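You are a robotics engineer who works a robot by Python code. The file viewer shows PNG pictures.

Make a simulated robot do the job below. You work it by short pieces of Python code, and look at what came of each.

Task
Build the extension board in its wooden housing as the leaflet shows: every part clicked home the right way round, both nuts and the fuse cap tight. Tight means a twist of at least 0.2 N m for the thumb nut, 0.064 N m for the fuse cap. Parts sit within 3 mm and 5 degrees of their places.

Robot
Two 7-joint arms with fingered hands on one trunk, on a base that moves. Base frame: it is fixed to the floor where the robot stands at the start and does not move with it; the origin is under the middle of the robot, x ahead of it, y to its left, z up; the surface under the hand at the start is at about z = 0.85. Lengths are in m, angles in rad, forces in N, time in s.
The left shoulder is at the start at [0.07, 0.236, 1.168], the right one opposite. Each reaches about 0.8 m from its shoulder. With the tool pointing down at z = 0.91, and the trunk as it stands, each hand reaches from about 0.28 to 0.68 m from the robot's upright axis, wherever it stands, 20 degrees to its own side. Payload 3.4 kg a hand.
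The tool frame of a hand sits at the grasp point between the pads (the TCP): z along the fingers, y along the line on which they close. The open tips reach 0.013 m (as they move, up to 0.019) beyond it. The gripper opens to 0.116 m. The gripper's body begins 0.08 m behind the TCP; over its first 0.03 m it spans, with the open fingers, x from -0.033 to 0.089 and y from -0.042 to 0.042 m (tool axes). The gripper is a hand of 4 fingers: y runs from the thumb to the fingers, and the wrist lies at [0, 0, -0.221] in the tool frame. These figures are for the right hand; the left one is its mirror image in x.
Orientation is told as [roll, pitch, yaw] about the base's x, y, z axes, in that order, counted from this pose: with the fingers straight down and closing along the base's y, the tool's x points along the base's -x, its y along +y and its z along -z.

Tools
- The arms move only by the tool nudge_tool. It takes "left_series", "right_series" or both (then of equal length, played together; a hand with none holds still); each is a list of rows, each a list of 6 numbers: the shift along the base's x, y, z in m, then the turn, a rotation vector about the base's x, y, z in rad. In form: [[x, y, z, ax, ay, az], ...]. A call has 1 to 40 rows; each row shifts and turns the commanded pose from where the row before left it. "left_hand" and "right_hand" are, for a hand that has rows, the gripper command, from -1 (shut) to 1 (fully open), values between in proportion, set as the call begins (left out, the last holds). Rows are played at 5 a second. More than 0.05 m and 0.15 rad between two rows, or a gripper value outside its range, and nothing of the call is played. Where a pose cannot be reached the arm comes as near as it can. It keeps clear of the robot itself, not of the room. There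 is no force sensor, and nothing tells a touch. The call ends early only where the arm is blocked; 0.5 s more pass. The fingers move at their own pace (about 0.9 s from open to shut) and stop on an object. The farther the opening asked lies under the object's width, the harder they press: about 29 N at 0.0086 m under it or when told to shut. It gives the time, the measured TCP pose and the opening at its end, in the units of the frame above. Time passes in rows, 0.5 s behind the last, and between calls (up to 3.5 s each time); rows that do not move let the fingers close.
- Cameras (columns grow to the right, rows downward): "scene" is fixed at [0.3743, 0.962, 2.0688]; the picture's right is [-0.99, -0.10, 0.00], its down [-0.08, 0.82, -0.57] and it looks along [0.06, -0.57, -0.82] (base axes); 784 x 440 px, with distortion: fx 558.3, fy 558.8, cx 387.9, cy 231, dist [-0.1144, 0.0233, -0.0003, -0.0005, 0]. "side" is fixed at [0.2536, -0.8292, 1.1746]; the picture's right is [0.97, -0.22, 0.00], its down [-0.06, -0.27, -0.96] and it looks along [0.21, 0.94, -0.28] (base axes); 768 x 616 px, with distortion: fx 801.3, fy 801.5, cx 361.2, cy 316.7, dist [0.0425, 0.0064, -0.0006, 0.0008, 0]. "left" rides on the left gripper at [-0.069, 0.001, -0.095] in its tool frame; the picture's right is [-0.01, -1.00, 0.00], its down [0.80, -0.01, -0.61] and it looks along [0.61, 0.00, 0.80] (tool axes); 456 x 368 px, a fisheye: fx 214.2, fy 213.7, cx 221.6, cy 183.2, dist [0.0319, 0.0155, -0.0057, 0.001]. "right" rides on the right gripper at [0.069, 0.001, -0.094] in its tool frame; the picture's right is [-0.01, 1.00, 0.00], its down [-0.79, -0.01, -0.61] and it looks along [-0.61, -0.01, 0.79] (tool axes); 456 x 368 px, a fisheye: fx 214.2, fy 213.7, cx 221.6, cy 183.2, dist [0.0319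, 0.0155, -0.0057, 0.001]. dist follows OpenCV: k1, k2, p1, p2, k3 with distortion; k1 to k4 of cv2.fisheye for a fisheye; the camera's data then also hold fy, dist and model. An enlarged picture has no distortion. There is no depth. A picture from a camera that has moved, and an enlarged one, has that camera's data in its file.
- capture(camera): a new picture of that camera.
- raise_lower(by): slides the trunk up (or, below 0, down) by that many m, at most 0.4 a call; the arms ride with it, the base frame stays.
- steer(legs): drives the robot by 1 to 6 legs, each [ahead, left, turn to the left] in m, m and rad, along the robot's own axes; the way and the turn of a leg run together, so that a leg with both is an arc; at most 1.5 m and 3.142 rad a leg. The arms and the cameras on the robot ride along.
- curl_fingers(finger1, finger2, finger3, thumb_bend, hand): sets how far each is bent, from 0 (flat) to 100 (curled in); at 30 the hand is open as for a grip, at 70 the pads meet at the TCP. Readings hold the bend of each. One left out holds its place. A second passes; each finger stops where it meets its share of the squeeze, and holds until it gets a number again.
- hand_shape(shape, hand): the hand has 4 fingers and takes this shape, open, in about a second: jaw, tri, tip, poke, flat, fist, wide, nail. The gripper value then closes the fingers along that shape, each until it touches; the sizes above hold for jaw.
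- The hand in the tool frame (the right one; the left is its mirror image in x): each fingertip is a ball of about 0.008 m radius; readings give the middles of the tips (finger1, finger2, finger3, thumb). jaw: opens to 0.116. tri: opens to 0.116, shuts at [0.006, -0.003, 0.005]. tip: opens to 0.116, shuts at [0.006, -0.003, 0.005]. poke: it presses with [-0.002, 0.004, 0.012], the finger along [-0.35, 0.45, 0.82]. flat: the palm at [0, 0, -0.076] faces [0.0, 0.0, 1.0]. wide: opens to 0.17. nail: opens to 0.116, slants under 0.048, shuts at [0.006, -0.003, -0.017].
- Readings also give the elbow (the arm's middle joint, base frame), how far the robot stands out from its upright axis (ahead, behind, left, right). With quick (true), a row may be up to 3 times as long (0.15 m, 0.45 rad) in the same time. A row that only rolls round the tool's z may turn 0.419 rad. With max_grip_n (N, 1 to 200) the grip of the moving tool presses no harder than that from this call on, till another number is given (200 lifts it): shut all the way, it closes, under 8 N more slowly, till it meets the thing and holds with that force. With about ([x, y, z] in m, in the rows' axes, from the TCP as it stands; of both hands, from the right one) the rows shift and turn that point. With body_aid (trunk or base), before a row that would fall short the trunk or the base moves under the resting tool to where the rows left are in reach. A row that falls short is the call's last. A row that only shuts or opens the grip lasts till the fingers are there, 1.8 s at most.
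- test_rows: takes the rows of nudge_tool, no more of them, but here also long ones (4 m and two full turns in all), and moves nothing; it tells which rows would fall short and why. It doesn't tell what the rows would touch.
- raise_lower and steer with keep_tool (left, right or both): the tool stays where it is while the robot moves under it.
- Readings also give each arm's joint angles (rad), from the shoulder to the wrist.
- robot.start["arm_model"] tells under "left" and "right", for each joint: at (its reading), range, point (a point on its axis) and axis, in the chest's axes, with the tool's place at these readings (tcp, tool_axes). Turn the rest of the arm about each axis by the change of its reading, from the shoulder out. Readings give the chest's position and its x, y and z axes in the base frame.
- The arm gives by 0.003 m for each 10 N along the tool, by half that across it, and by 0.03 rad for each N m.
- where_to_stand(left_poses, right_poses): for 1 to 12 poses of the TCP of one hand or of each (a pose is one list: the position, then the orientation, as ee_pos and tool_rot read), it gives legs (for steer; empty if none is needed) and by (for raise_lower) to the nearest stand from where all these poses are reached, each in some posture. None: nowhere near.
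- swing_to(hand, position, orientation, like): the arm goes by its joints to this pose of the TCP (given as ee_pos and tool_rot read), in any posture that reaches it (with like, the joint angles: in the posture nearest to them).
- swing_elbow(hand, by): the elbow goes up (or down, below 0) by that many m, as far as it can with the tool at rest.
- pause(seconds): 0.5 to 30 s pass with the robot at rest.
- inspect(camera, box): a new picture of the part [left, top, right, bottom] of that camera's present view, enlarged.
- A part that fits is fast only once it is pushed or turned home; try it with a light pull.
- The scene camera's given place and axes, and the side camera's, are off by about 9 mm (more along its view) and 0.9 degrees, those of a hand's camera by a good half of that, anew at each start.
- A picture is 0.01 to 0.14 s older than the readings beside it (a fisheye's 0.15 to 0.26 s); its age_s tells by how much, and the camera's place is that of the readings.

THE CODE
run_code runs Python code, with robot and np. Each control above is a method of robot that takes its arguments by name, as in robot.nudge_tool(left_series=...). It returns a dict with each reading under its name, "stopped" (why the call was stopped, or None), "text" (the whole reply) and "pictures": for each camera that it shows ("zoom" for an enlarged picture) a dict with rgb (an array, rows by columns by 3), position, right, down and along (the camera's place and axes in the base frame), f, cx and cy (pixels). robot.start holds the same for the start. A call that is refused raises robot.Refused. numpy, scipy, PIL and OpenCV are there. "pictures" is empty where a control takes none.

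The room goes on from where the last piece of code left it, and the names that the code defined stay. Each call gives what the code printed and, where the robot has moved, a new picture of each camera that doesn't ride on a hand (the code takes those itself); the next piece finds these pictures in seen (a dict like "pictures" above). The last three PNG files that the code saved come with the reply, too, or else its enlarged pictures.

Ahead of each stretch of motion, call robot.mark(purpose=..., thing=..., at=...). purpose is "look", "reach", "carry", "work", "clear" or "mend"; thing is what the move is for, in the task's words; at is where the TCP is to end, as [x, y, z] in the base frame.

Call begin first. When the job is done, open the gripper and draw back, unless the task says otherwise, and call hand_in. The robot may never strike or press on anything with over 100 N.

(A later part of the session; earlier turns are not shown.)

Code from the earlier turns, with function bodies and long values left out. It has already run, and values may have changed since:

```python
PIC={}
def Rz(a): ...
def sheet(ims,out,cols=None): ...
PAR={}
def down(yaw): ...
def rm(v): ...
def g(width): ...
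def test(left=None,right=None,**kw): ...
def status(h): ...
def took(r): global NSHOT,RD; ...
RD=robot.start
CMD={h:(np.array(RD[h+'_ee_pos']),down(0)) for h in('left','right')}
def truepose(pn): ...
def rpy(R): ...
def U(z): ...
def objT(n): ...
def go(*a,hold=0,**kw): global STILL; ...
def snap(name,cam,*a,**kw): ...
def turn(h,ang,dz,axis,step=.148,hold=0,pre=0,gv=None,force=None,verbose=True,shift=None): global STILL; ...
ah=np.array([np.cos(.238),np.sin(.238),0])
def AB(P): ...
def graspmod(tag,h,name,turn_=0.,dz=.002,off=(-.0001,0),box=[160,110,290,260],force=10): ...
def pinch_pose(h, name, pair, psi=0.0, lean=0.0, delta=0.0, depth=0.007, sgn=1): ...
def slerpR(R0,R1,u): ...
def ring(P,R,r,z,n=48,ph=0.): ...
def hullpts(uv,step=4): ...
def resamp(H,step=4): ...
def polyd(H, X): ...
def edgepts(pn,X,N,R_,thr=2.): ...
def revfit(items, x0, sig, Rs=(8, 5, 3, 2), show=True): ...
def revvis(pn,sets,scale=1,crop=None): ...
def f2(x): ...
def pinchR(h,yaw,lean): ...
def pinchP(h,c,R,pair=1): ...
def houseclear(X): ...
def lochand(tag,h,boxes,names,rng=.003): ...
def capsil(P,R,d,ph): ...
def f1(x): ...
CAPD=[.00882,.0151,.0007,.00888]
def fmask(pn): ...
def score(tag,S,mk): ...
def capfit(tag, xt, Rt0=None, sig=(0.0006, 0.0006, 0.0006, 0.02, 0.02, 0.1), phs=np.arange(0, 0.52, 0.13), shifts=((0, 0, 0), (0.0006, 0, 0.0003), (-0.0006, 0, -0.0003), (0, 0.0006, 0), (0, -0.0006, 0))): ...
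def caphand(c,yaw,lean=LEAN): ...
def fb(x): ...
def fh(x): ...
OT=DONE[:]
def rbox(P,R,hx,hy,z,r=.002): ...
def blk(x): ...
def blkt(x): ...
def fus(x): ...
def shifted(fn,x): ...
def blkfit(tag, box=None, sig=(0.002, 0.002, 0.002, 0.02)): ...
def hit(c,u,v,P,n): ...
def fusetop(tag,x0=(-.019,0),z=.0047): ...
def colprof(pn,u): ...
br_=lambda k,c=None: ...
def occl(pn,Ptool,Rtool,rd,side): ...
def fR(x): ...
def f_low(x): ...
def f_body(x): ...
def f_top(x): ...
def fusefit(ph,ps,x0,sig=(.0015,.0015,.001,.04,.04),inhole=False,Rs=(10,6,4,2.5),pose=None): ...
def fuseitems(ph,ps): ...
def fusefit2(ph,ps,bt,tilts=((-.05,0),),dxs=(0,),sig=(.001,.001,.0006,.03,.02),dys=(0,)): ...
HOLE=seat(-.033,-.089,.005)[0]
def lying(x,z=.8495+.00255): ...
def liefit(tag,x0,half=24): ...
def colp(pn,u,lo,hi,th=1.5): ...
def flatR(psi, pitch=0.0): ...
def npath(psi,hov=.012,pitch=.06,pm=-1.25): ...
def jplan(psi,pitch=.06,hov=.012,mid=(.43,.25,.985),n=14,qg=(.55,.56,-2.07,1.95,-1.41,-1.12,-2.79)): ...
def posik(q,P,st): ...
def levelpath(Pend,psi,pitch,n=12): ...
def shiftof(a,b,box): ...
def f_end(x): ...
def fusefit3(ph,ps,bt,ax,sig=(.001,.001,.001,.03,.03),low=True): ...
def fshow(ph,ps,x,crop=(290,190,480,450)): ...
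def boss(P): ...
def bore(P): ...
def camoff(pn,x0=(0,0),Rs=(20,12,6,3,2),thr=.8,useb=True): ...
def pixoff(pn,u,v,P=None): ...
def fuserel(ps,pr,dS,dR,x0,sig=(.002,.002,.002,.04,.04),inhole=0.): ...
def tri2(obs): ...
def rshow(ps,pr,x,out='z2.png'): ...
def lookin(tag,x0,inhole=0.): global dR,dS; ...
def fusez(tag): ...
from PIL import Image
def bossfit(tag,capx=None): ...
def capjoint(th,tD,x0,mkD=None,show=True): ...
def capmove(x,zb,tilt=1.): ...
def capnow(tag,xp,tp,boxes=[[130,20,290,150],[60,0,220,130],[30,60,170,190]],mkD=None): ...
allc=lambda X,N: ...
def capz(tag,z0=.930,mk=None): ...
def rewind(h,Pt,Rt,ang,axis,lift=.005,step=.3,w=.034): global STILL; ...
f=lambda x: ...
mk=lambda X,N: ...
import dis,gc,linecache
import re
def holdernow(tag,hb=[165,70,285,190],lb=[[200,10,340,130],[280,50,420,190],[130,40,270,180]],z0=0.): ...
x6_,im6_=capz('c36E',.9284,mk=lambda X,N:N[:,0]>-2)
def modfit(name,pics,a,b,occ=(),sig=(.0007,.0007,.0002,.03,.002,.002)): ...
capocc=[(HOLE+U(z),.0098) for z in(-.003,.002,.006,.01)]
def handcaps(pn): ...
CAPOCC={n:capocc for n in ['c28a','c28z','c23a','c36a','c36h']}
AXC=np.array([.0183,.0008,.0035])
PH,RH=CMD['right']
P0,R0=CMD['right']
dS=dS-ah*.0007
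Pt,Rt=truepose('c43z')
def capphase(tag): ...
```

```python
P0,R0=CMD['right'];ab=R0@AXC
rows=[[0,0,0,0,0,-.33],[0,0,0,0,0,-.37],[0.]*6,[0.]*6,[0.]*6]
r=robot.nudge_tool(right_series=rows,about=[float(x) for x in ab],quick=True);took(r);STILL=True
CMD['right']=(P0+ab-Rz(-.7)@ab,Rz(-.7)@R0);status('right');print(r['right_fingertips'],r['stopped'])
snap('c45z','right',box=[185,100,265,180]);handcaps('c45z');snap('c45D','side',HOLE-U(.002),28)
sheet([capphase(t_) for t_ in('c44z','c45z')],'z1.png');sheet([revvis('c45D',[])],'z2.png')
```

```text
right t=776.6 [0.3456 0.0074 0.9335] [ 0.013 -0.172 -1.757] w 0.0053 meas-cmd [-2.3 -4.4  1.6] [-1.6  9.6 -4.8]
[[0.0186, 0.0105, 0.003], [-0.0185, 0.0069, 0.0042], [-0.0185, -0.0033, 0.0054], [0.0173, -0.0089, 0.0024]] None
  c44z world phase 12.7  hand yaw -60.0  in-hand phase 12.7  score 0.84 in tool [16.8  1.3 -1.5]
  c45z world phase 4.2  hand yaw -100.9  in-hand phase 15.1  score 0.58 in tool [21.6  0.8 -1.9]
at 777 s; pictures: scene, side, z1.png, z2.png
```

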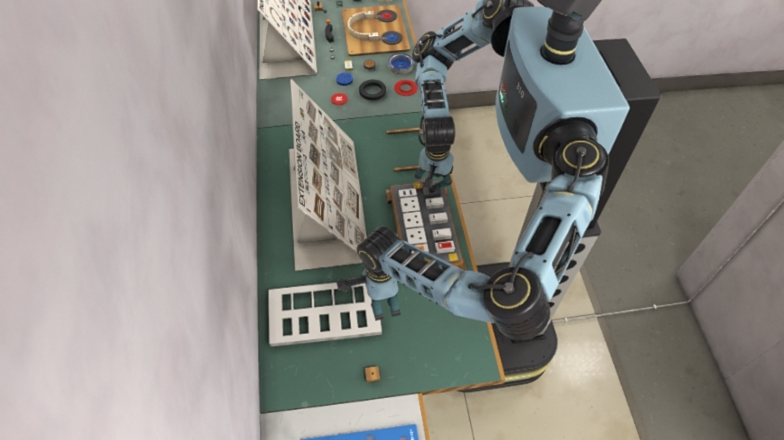

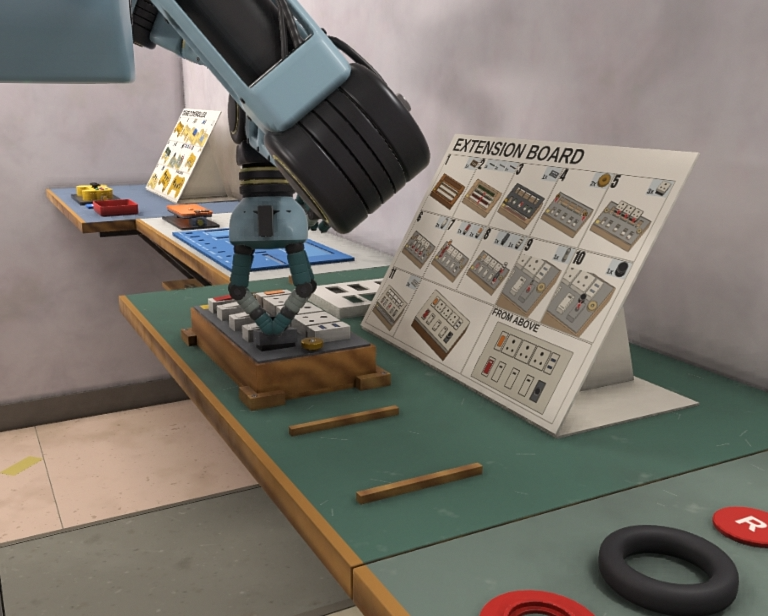

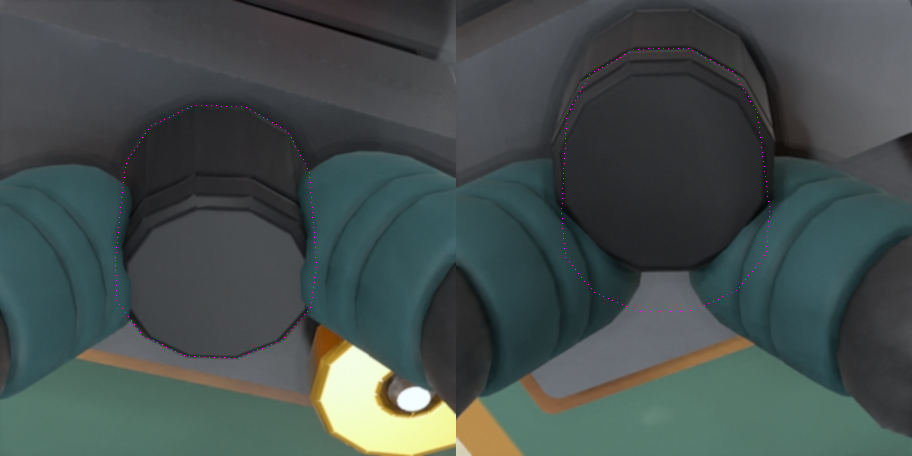

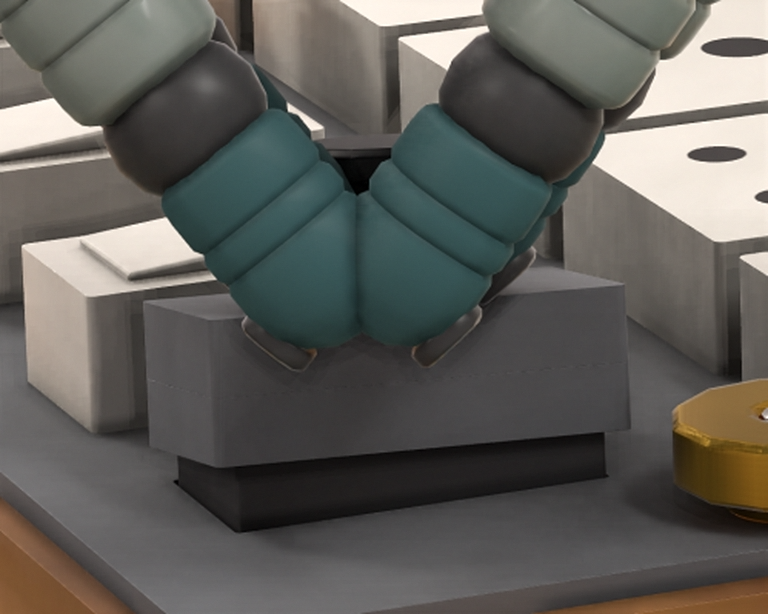

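```python
P0,R0=CMD['right']
robot.mark(purpose='mend',thing='fuse holder',at=[float(x) for x in P0+U(.003)])
go(right=[(P0+U(.003),R0)],rg=g(.036),pre=2,v=.003,hold=3)
snap('c46D','side',HOLE-U(.002),36);snap('c46z','right',box=[150,60,300,210]);handcaps('c46z')
sheet([revvis('c46z',[])],'z1.png');sheet([revvis('c46D',[])],'z2.png')
b=robot.capture(camera='right')['pictures']['right']['rgb'];Image.fromarray(b).resize((912,736),Image.LANCZOS).save('z3.png');print(RD['right_fingertips'])
```

```text
right t=778.9 [0.3463 0.0102 0.9375] [ 0.015 -0.171 -1.751] w 0.0354 meas-cmd [-1.6 -1.6  2.6] [-1.   7.5  1.6]
    q [ 0.57  0.6  -1.37  2.23  0.72 -1.88  1.9 ] elb [0.3715, -0.2572, 1.133]
[[0.0192, 0.0259, 0.0044], [-0.0187, 0.0264, 0.005], [-0.0194, -0.0265, 0.0057], [0.018, -0.0252, 0.0045]]
at 779 s; pictures: scene, side, z1.png, z2.png, z3.png
```

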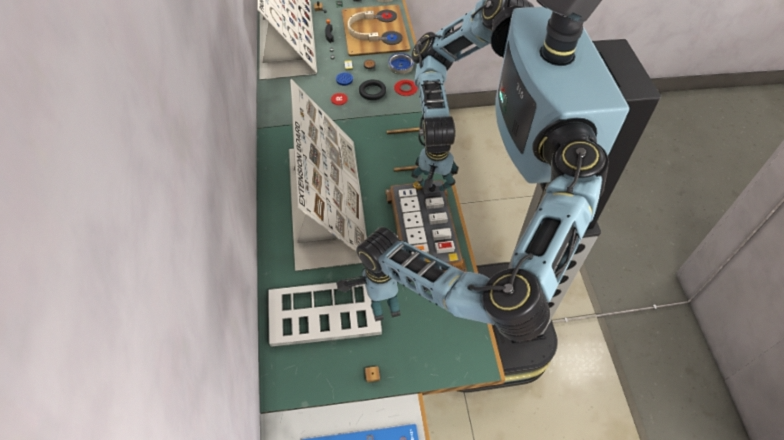

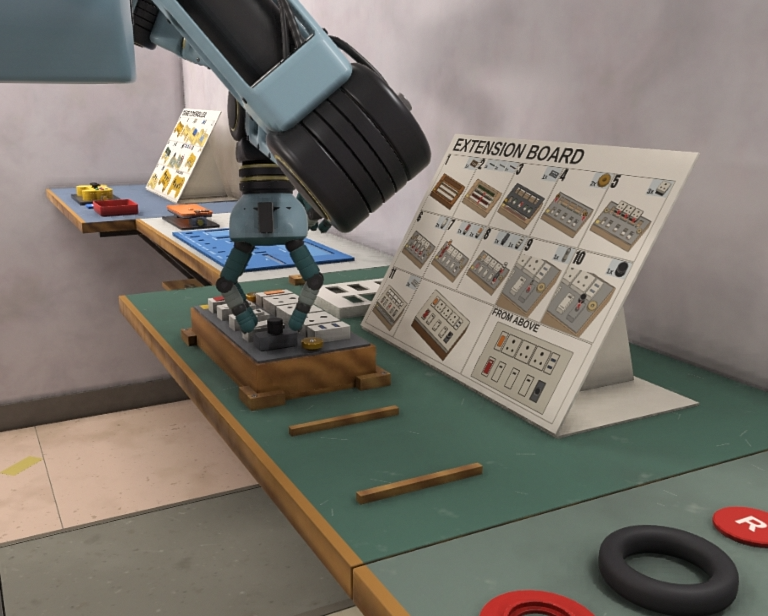

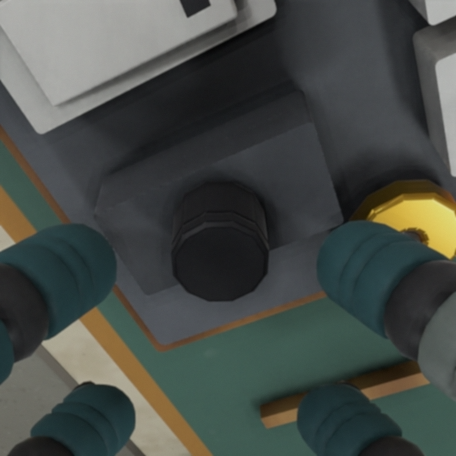

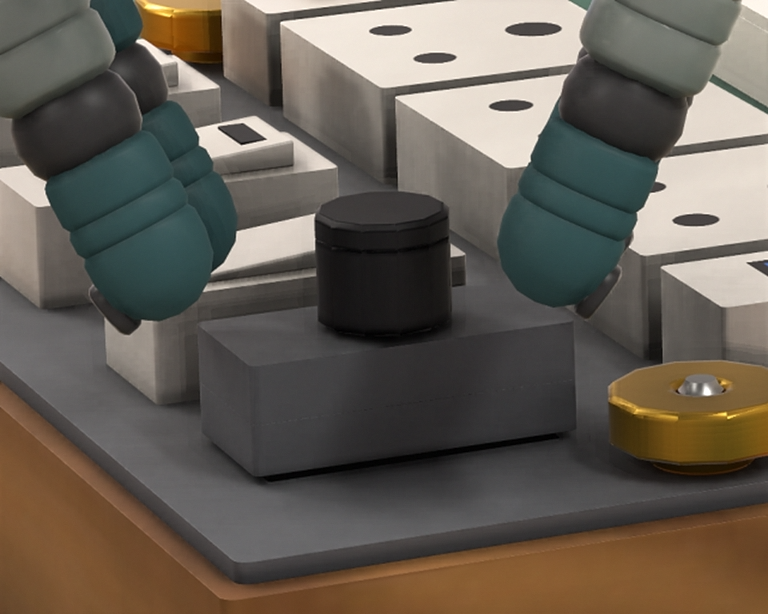

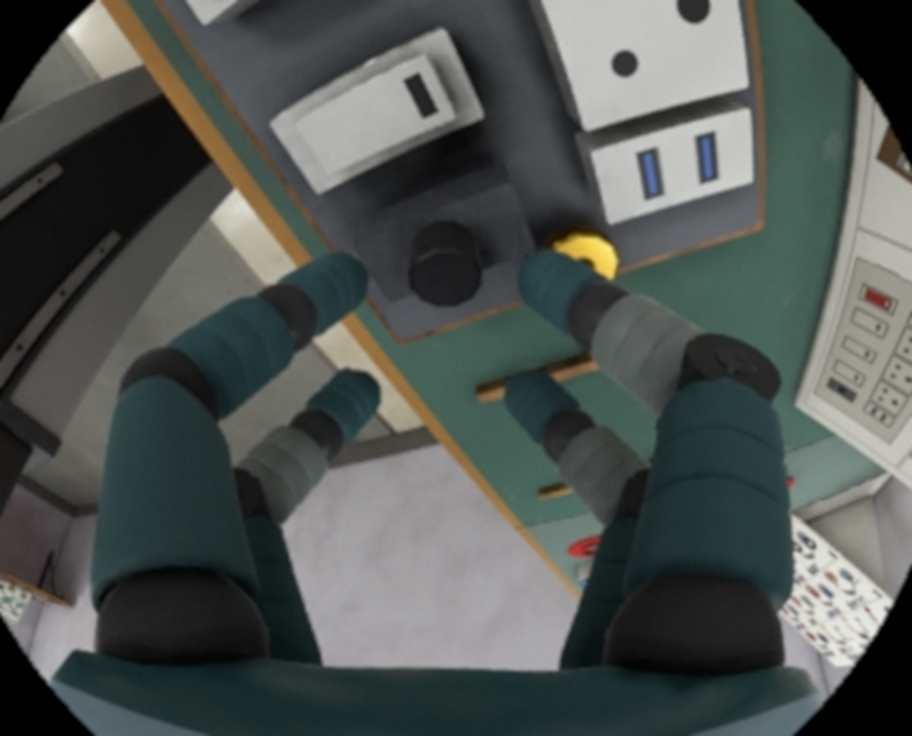

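```python
ns=lochand('c47','right',[[130,0,270,130],[270,0,400,130],[170,70,310,210]],['f5']+[o for o in OT])
snap('c47z','right',box=[182,92,262,172]);handcaps('c47z')
ims=[capphase(t_) for t_ in('c40z','c47z')]
for t_,bx in (('c47k',[160,70,290,200]),):
    snap(t_,'right',box=bx);CAPOCC[t_]=capocc;handcaps(t_);modfit('holder',[t_],0,0,sig=(.0007,.0007,.001,.03,.01,.01))
x10_,im10_=capz('c47E',.929,mk=lambda X,N:N[:,0]>-2)
sheet(ims,'z1.png');sheet([im6_,im10_],'z2.png')
print(PAR['P:f5'])
```

```text
fit [0.8  0.46 0.37 0.27 0.26 0.42 0.3  0.1  0.52 0.52]
 true right [0.3464 0.009  0.9353] [ 0.0171 -0.1699 -1.7516] true-cmd [-1.58 -2.87  0.34] [-0.3  5.3  1.3]
  c40z world phase 13.7  hand yaw -42.9  in-hand phase 26.6  score 0.83 in tool [17.8  1.1  0.9]
  c47z world phase 5.0  hand yaw -100.4  in-hand phase 15.4  score 0.96 in tool [19.5  1.3  1.8]
  holder ['c47k'] d(a,b,z) mm [ 0.02 -0.12  0.81] yaw mrad -10.2 [(102, 0.2)]
 cap top 11.82 mm over boss top, bottom gap 1.72, da 0.45, phase 4.3 deg, score 0.60
[ 0.3618  0.1209  0.8974  0.2408 -0.0001 -0.0003]
at 779 s; pictures: z1.png, z2.png
```

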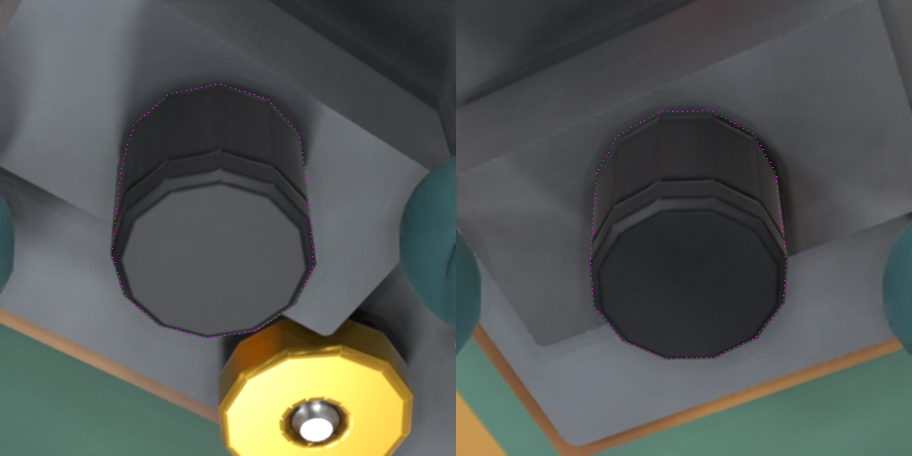

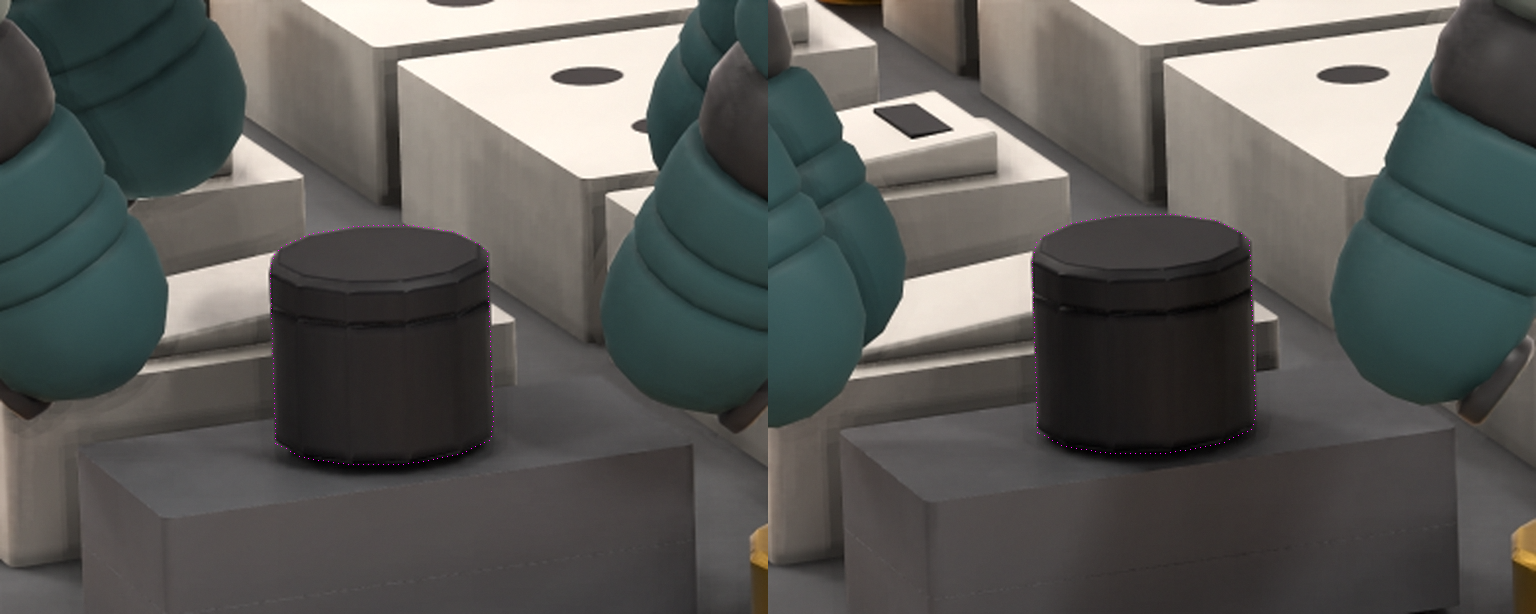

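```python
P0,R0=CMD['right'];R1=Rz(.3)@R0
Pt,Rt=truepose('c47z');offp=Pt-P0
Ptrue=np.r_[HOLE[:2],.9135+.0095]-R1@np.array([.0187,0,.0042]);P1=Ptrue-offp;print(P1,P0)
robot.mark(purpose='mend',thing='fuse holder',at=[float(x) for x in Ptrue-U(.001)])
go(right=[(P1+U(.002),R1)],rg=g(.023),v=.004)
go(right=[(P1-U(.0085),R1)],v=.003,hold=2)
snap('c48D','side',HOLE-U(.002),36);snap('c48z','right',box=[150,60,300,210]);handcaps('c48z')
sheet([revvis('c48z',[])],'z1.png');sheet([revvis('c48D',[])],'z2.png');print(RD['right_fingertips'])
```

```text
[0.3545 0.0119 0.9299] [0.3479 0.0118 0.9349]
  right t=780.2 [0.3516 0.01   0.9336] [ 0.017 -0.17  -1.454] w 0.0228 meas-cmd [-2.9 -1.9  1.7] [-1.9  5.1 -1.1]
    q [ 0.65  0.61 -1.47  2.24  0.7  -1.84  1.66] elb [0.3862, -0.2552, 1.1459]
  right t=781.8 [0.3511 0.0109 0.9306] [ 0.014 -0.156 -1.45 ] w 0.0223 meas-cmd [-3.4 -1.   9.2] [11.6  9.7  2.5]
    q [ 0.64  0.62 -1.46  2.23  0.7  -1.81  1.64] elb [0.3886, -0.2599, 1.1467]
[[0.0188, 0.0194, 0.0051], [-0.0192, 0.0187, 0.0061], [-0.0192, -0.0189, 0.005], [0.0177, -0.0176, 0.0039]]
at 782 s; pictures: scene, side, z1.png, z2.png
```

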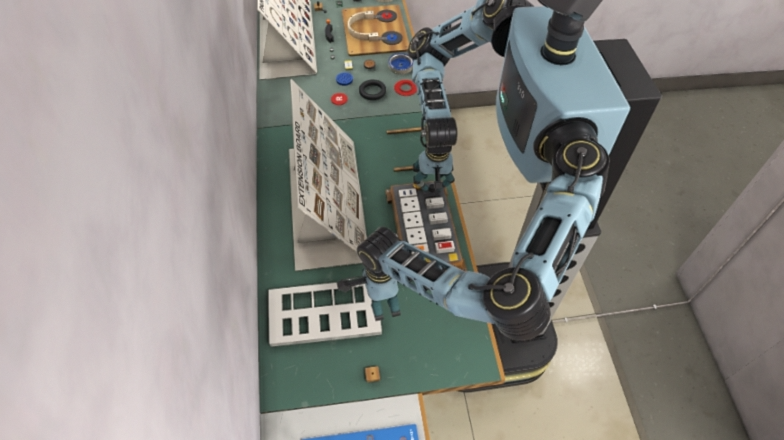

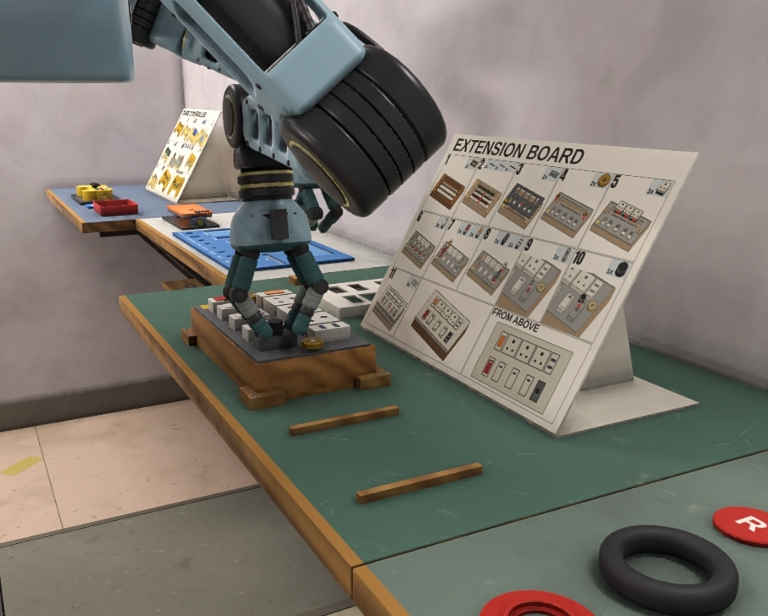

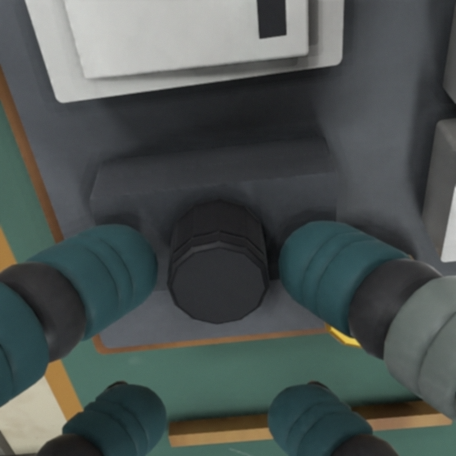

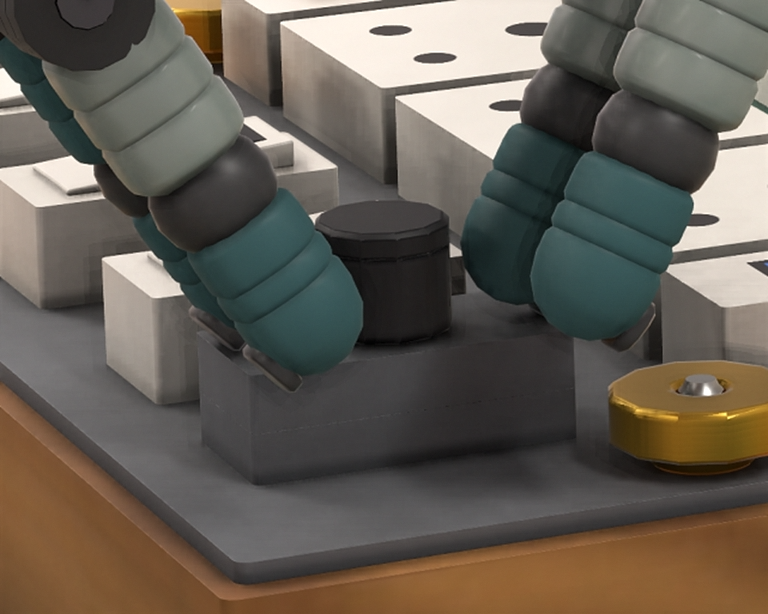

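```python
P0,R0=CMD['right']
robot.mark(purpose='clear',thing='fuse holder',at=[float(x) for x in P0+U(.05)])
go(right=[(P0+U(.012),R0),(P0+U(.05),R0)],v=.012,hold=2)
snap('c49D','side',HOLE-U(.002),36);sheet([revvis('c46D',[]),revvis('c49D',[])],'z2.png')
Pc_,Rc_=objT('cover');print(AB(Pc_),PAR['P:cover'])
Pg=np.r_[Pc_[:2],.858]
t=test(left=[(Pg+U(.05),down(.224)),(Pg,down(.224))])
ims=[np.asarray(Image.fromarray(np.asarray(PIC[k]['rgb'])).resize((530,424))) for k in('dr2a','dr2b','r3a')];sheet(ims,'z1.png')
```

```text
right t=783.7 [0.3529 0.01   0.9725] [ 0.016 -0.17  -1.45 ] w 0.0219 meas-cmd [-1.6 -1.9  1.1] [-2.   6.   2.7]
    q [ 0.79  0.61 -1.49  2.33  0.86 -1.88  1.75] elb [0.4103, -0.2503, 1.1699]
[0.6626 0.2352 0.8664] [ 0.5885  0.3847  0.8664 -1.3472  0.      0.    ]
7 rows: every row is in reach
left fingertips at the last pose, as now bent (base frame): [[0.602, 0.403, 0.879], [0.565, 0.394, 0.881], [0.572, 0.365, 0.88], [0.609, 0.374, 0.88]]
at 784 s; pictures: scene, side, z2.png, z1.png
```

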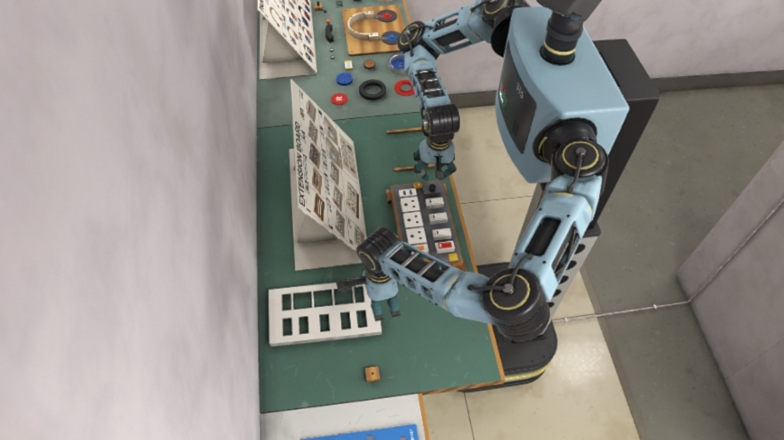

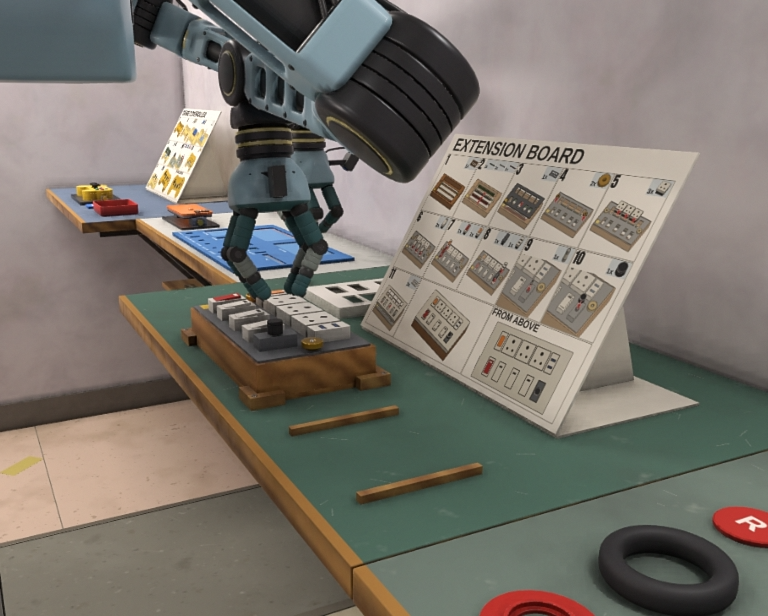

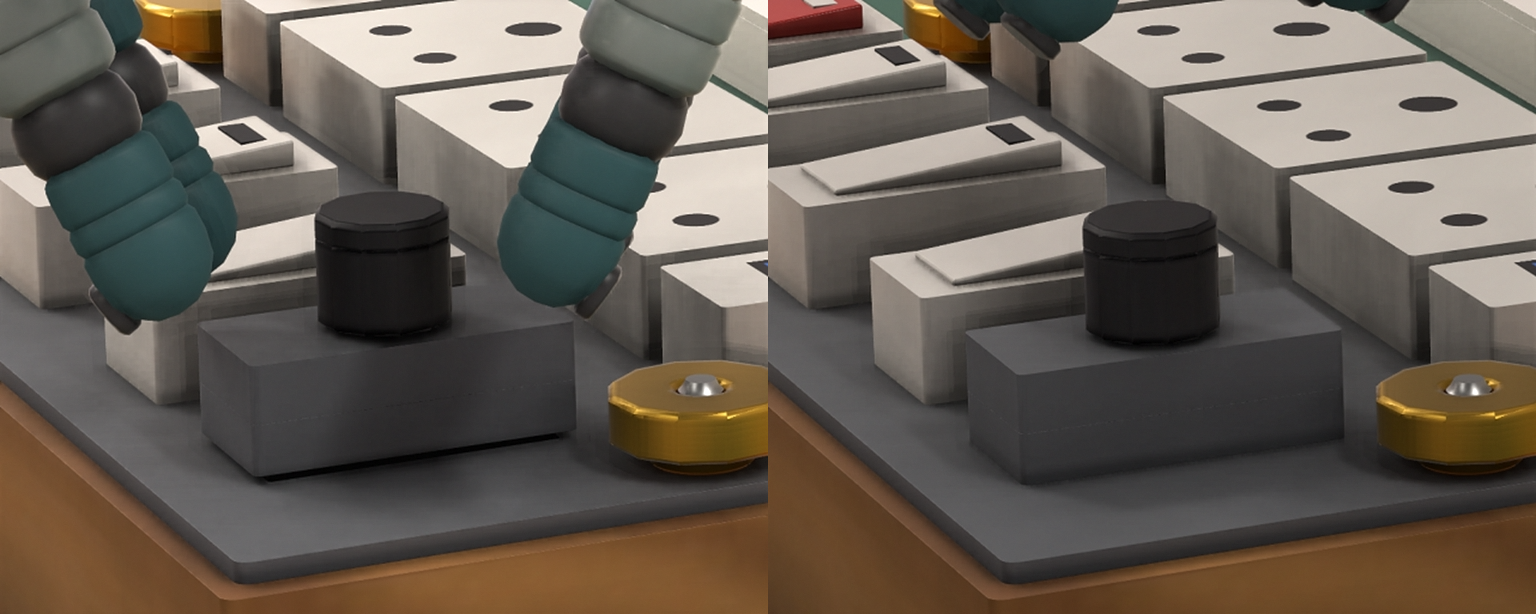

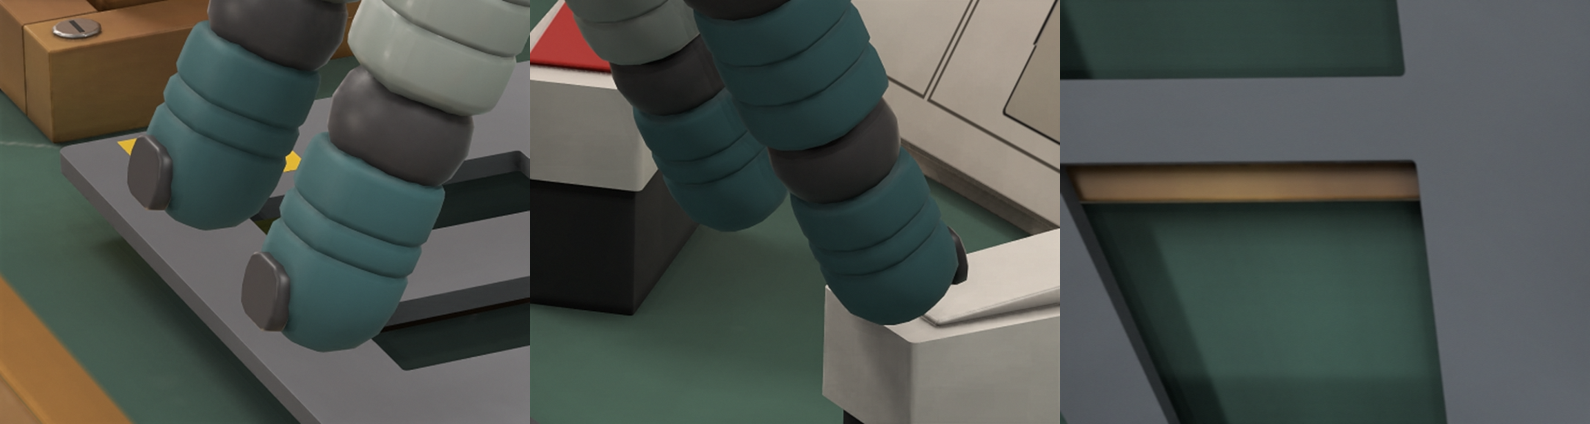

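```python
for k in PIC:
    rd=PIC[k].get('rd')
    if rd and any(rd.get(h+'_shape')=='wide' for h in('left','right')):
        h='left' if rd.get('left_shape')=='wide' else 'right';print(k,h,rd[h+'_width'],rd[h+'_fingertips'],rd[h+'_ee_pos'],rd['time'])
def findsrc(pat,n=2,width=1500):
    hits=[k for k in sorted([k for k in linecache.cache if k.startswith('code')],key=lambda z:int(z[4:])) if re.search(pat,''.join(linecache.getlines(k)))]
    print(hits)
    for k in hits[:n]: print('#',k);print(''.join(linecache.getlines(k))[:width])
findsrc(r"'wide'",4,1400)
```

```text
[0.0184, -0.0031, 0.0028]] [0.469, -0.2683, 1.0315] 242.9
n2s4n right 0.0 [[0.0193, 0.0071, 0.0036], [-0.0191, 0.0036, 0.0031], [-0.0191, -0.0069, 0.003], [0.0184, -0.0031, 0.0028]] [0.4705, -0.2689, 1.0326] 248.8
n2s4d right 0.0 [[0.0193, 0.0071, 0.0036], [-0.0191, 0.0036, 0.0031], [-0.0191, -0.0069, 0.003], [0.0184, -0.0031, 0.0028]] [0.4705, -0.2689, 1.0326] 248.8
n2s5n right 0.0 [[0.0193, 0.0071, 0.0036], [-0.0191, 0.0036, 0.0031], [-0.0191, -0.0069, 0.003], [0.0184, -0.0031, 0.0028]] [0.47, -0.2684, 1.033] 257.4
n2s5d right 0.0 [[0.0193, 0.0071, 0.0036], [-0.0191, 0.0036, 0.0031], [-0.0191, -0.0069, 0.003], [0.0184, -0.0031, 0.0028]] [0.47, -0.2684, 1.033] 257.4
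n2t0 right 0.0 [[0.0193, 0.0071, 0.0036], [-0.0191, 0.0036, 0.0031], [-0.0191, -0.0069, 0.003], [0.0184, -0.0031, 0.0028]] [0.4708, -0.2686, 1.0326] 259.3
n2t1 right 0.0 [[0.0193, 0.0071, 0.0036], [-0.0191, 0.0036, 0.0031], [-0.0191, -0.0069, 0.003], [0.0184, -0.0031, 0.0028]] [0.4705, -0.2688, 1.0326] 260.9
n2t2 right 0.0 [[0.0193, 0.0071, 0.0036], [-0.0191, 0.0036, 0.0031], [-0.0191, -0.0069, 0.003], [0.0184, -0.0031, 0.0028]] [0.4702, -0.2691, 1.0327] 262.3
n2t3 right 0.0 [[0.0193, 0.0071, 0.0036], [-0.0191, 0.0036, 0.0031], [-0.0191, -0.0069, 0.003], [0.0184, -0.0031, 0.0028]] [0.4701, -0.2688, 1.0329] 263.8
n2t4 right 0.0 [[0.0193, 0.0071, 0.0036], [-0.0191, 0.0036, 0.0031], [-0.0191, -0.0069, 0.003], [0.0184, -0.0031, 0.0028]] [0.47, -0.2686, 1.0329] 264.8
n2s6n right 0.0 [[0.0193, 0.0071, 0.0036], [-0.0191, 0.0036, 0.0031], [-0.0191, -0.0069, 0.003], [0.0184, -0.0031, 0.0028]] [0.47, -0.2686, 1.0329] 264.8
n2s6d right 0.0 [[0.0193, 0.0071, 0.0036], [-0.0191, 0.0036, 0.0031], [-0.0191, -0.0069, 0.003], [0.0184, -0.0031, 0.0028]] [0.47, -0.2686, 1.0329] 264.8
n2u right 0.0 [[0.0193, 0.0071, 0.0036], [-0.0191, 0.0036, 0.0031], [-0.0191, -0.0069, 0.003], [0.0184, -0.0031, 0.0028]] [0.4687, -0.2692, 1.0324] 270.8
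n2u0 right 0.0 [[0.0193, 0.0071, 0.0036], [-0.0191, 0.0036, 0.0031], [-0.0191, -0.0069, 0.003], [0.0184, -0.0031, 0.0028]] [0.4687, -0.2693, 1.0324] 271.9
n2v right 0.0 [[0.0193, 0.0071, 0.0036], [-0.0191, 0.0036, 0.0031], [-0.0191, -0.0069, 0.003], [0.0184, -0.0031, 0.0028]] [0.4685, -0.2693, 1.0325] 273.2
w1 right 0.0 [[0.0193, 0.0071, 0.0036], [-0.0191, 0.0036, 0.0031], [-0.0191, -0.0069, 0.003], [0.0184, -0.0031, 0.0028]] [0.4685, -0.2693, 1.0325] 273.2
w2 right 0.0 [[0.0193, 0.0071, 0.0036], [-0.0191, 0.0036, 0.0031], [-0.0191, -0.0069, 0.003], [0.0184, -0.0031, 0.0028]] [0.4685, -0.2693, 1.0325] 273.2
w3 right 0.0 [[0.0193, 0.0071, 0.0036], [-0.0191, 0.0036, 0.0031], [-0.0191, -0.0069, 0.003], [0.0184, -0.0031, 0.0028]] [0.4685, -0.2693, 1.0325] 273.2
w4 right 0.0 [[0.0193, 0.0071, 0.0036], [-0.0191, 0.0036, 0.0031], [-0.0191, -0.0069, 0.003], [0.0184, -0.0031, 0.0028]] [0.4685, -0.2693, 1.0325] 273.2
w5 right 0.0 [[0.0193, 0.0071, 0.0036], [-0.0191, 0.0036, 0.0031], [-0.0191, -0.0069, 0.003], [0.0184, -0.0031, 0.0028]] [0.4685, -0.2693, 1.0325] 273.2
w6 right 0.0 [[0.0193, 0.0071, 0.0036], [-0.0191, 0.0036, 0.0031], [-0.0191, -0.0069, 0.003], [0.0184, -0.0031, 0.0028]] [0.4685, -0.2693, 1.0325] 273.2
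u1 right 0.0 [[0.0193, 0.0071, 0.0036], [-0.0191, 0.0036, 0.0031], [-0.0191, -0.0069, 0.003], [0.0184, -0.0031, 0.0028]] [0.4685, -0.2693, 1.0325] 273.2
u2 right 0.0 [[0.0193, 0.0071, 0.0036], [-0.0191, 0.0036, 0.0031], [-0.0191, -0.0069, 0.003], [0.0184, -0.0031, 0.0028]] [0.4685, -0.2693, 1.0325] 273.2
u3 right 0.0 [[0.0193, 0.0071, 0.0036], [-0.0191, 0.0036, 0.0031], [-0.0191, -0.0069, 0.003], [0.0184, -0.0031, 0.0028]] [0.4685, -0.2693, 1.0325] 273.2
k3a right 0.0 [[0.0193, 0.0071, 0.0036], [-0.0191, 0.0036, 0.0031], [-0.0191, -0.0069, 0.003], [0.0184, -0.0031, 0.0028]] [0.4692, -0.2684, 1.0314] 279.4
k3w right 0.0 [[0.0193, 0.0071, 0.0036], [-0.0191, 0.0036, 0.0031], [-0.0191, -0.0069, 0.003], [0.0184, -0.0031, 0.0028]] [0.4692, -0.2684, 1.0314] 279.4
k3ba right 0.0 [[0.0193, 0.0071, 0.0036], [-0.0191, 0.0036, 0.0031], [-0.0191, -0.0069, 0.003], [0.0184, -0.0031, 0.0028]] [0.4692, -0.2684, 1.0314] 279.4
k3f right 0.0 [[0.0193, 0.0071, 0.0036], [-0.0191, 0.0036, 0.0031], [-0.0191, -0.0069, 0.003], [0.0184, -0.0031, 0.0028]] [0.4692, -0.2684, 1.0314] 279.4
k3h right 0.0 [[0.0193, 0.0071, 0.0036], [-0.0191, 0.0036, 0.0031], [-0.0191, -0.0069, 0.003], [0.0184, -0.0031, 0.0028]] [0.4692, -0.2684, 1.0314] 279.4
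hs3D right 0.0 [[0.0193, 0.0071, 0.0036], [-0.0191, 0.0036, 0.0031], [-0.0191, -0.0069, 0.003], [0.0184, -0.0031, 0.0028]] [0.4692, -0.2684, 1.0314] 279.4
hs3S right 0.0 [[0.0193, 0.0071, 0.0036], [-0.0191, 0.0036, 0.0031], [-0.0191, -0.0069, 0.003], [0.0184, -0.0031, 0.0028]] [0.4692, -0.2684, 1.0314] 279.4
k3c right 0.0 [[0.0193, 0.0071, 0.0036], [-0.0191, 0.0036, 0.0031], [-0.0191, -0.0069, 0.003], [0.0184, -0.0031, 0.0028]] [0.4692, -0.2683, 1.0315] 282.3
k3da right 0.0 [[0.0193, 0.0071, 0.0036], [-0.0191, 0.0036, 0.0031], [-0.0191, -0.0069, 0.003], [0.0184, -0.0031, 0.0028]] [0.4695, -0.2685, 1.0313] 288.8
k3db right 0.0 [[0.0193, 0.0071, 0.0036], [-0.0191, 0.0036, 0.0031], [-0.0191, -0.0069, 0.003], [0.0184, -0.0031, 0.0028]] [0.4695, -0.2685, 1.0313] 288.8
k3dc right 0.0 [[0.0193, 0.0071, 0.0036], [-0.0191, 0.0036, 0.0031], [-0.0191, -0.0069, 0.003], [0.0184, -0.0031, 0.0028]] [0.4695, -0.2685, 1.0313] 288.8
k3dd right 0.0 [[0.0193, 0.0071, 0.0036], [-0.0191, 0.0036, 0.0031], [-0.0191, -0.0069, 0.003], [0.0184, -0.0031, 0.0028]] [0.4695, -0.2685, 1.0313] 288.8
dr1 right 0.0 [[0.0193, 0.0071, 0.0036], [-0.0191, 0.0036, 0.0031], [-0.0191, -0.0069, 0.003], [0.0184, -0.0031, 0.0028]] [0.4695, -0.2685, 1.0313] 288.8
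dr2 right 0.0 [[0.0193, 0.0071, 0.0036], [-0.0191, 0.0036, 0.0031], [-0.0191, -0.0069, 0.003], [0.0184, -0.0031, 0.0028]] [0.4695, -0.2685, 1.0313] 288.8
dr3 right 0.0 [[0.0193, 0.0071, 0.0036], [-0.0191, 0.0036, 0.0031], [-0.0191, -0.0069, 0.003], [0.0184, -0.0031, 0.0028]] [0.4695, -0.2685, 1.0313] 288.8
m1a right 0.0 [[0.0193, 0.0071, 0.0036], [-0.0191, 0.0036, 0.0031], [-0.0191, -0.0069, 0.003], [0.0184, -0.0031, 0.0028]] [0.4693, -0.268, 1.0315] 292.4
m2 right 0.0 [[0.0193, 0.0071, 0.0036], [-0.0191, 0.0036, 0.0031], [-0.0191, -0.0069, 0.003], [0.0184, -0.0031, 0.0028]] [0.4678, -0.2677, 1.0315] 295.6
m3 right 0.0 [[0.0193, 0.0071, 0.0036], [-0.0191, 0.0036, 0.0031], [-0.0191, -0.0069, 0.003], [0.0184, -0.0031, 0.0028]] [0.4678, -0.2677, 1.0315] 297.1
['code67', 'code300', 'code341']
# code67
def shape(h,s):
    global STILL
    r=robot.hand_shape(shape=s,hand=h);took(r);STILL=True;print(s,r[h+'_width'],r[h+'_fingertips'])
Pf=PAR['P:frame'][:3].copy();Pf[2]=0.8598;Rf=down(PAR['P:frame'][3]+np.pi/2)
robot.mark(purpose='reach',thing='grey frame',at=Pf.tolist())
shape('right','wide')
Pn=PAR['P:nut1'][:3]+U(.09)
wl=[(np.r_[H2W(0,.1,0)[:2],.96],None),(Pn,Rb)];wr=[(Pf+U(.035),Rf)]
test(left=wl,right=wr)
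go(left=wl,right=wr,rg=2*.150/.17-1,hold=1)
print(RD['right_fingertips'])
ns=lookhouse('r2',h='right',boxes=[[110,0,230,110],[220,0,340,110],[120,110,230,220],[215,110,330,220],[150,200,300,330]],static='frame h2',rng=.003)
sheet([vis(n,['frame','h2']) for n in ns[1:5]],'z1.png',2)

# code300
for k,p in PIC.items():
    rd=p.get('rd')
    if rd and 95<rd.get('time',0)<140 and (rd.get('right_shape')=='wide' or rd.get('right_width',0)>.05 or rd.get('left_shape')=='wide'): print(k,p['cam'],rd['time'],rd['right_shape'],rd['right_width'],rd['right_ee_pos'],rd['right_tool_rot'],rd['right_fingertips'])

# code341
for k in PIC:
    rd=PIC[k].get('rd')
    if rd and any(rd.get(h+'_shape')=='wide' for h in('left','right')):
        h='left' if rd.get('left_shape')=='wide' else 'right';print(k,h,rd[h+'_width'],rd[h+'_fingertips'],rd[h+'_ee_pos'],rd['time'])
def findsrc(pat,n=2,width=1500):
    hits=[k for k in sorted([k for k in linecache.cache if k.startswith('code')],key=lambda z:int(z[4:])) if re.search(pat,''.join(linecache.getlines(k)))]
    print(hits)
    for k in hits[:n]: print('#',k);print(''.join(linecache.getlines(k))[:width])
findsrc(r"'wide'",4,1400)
at 784 s; pictures: none, as the robot has not moved
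```

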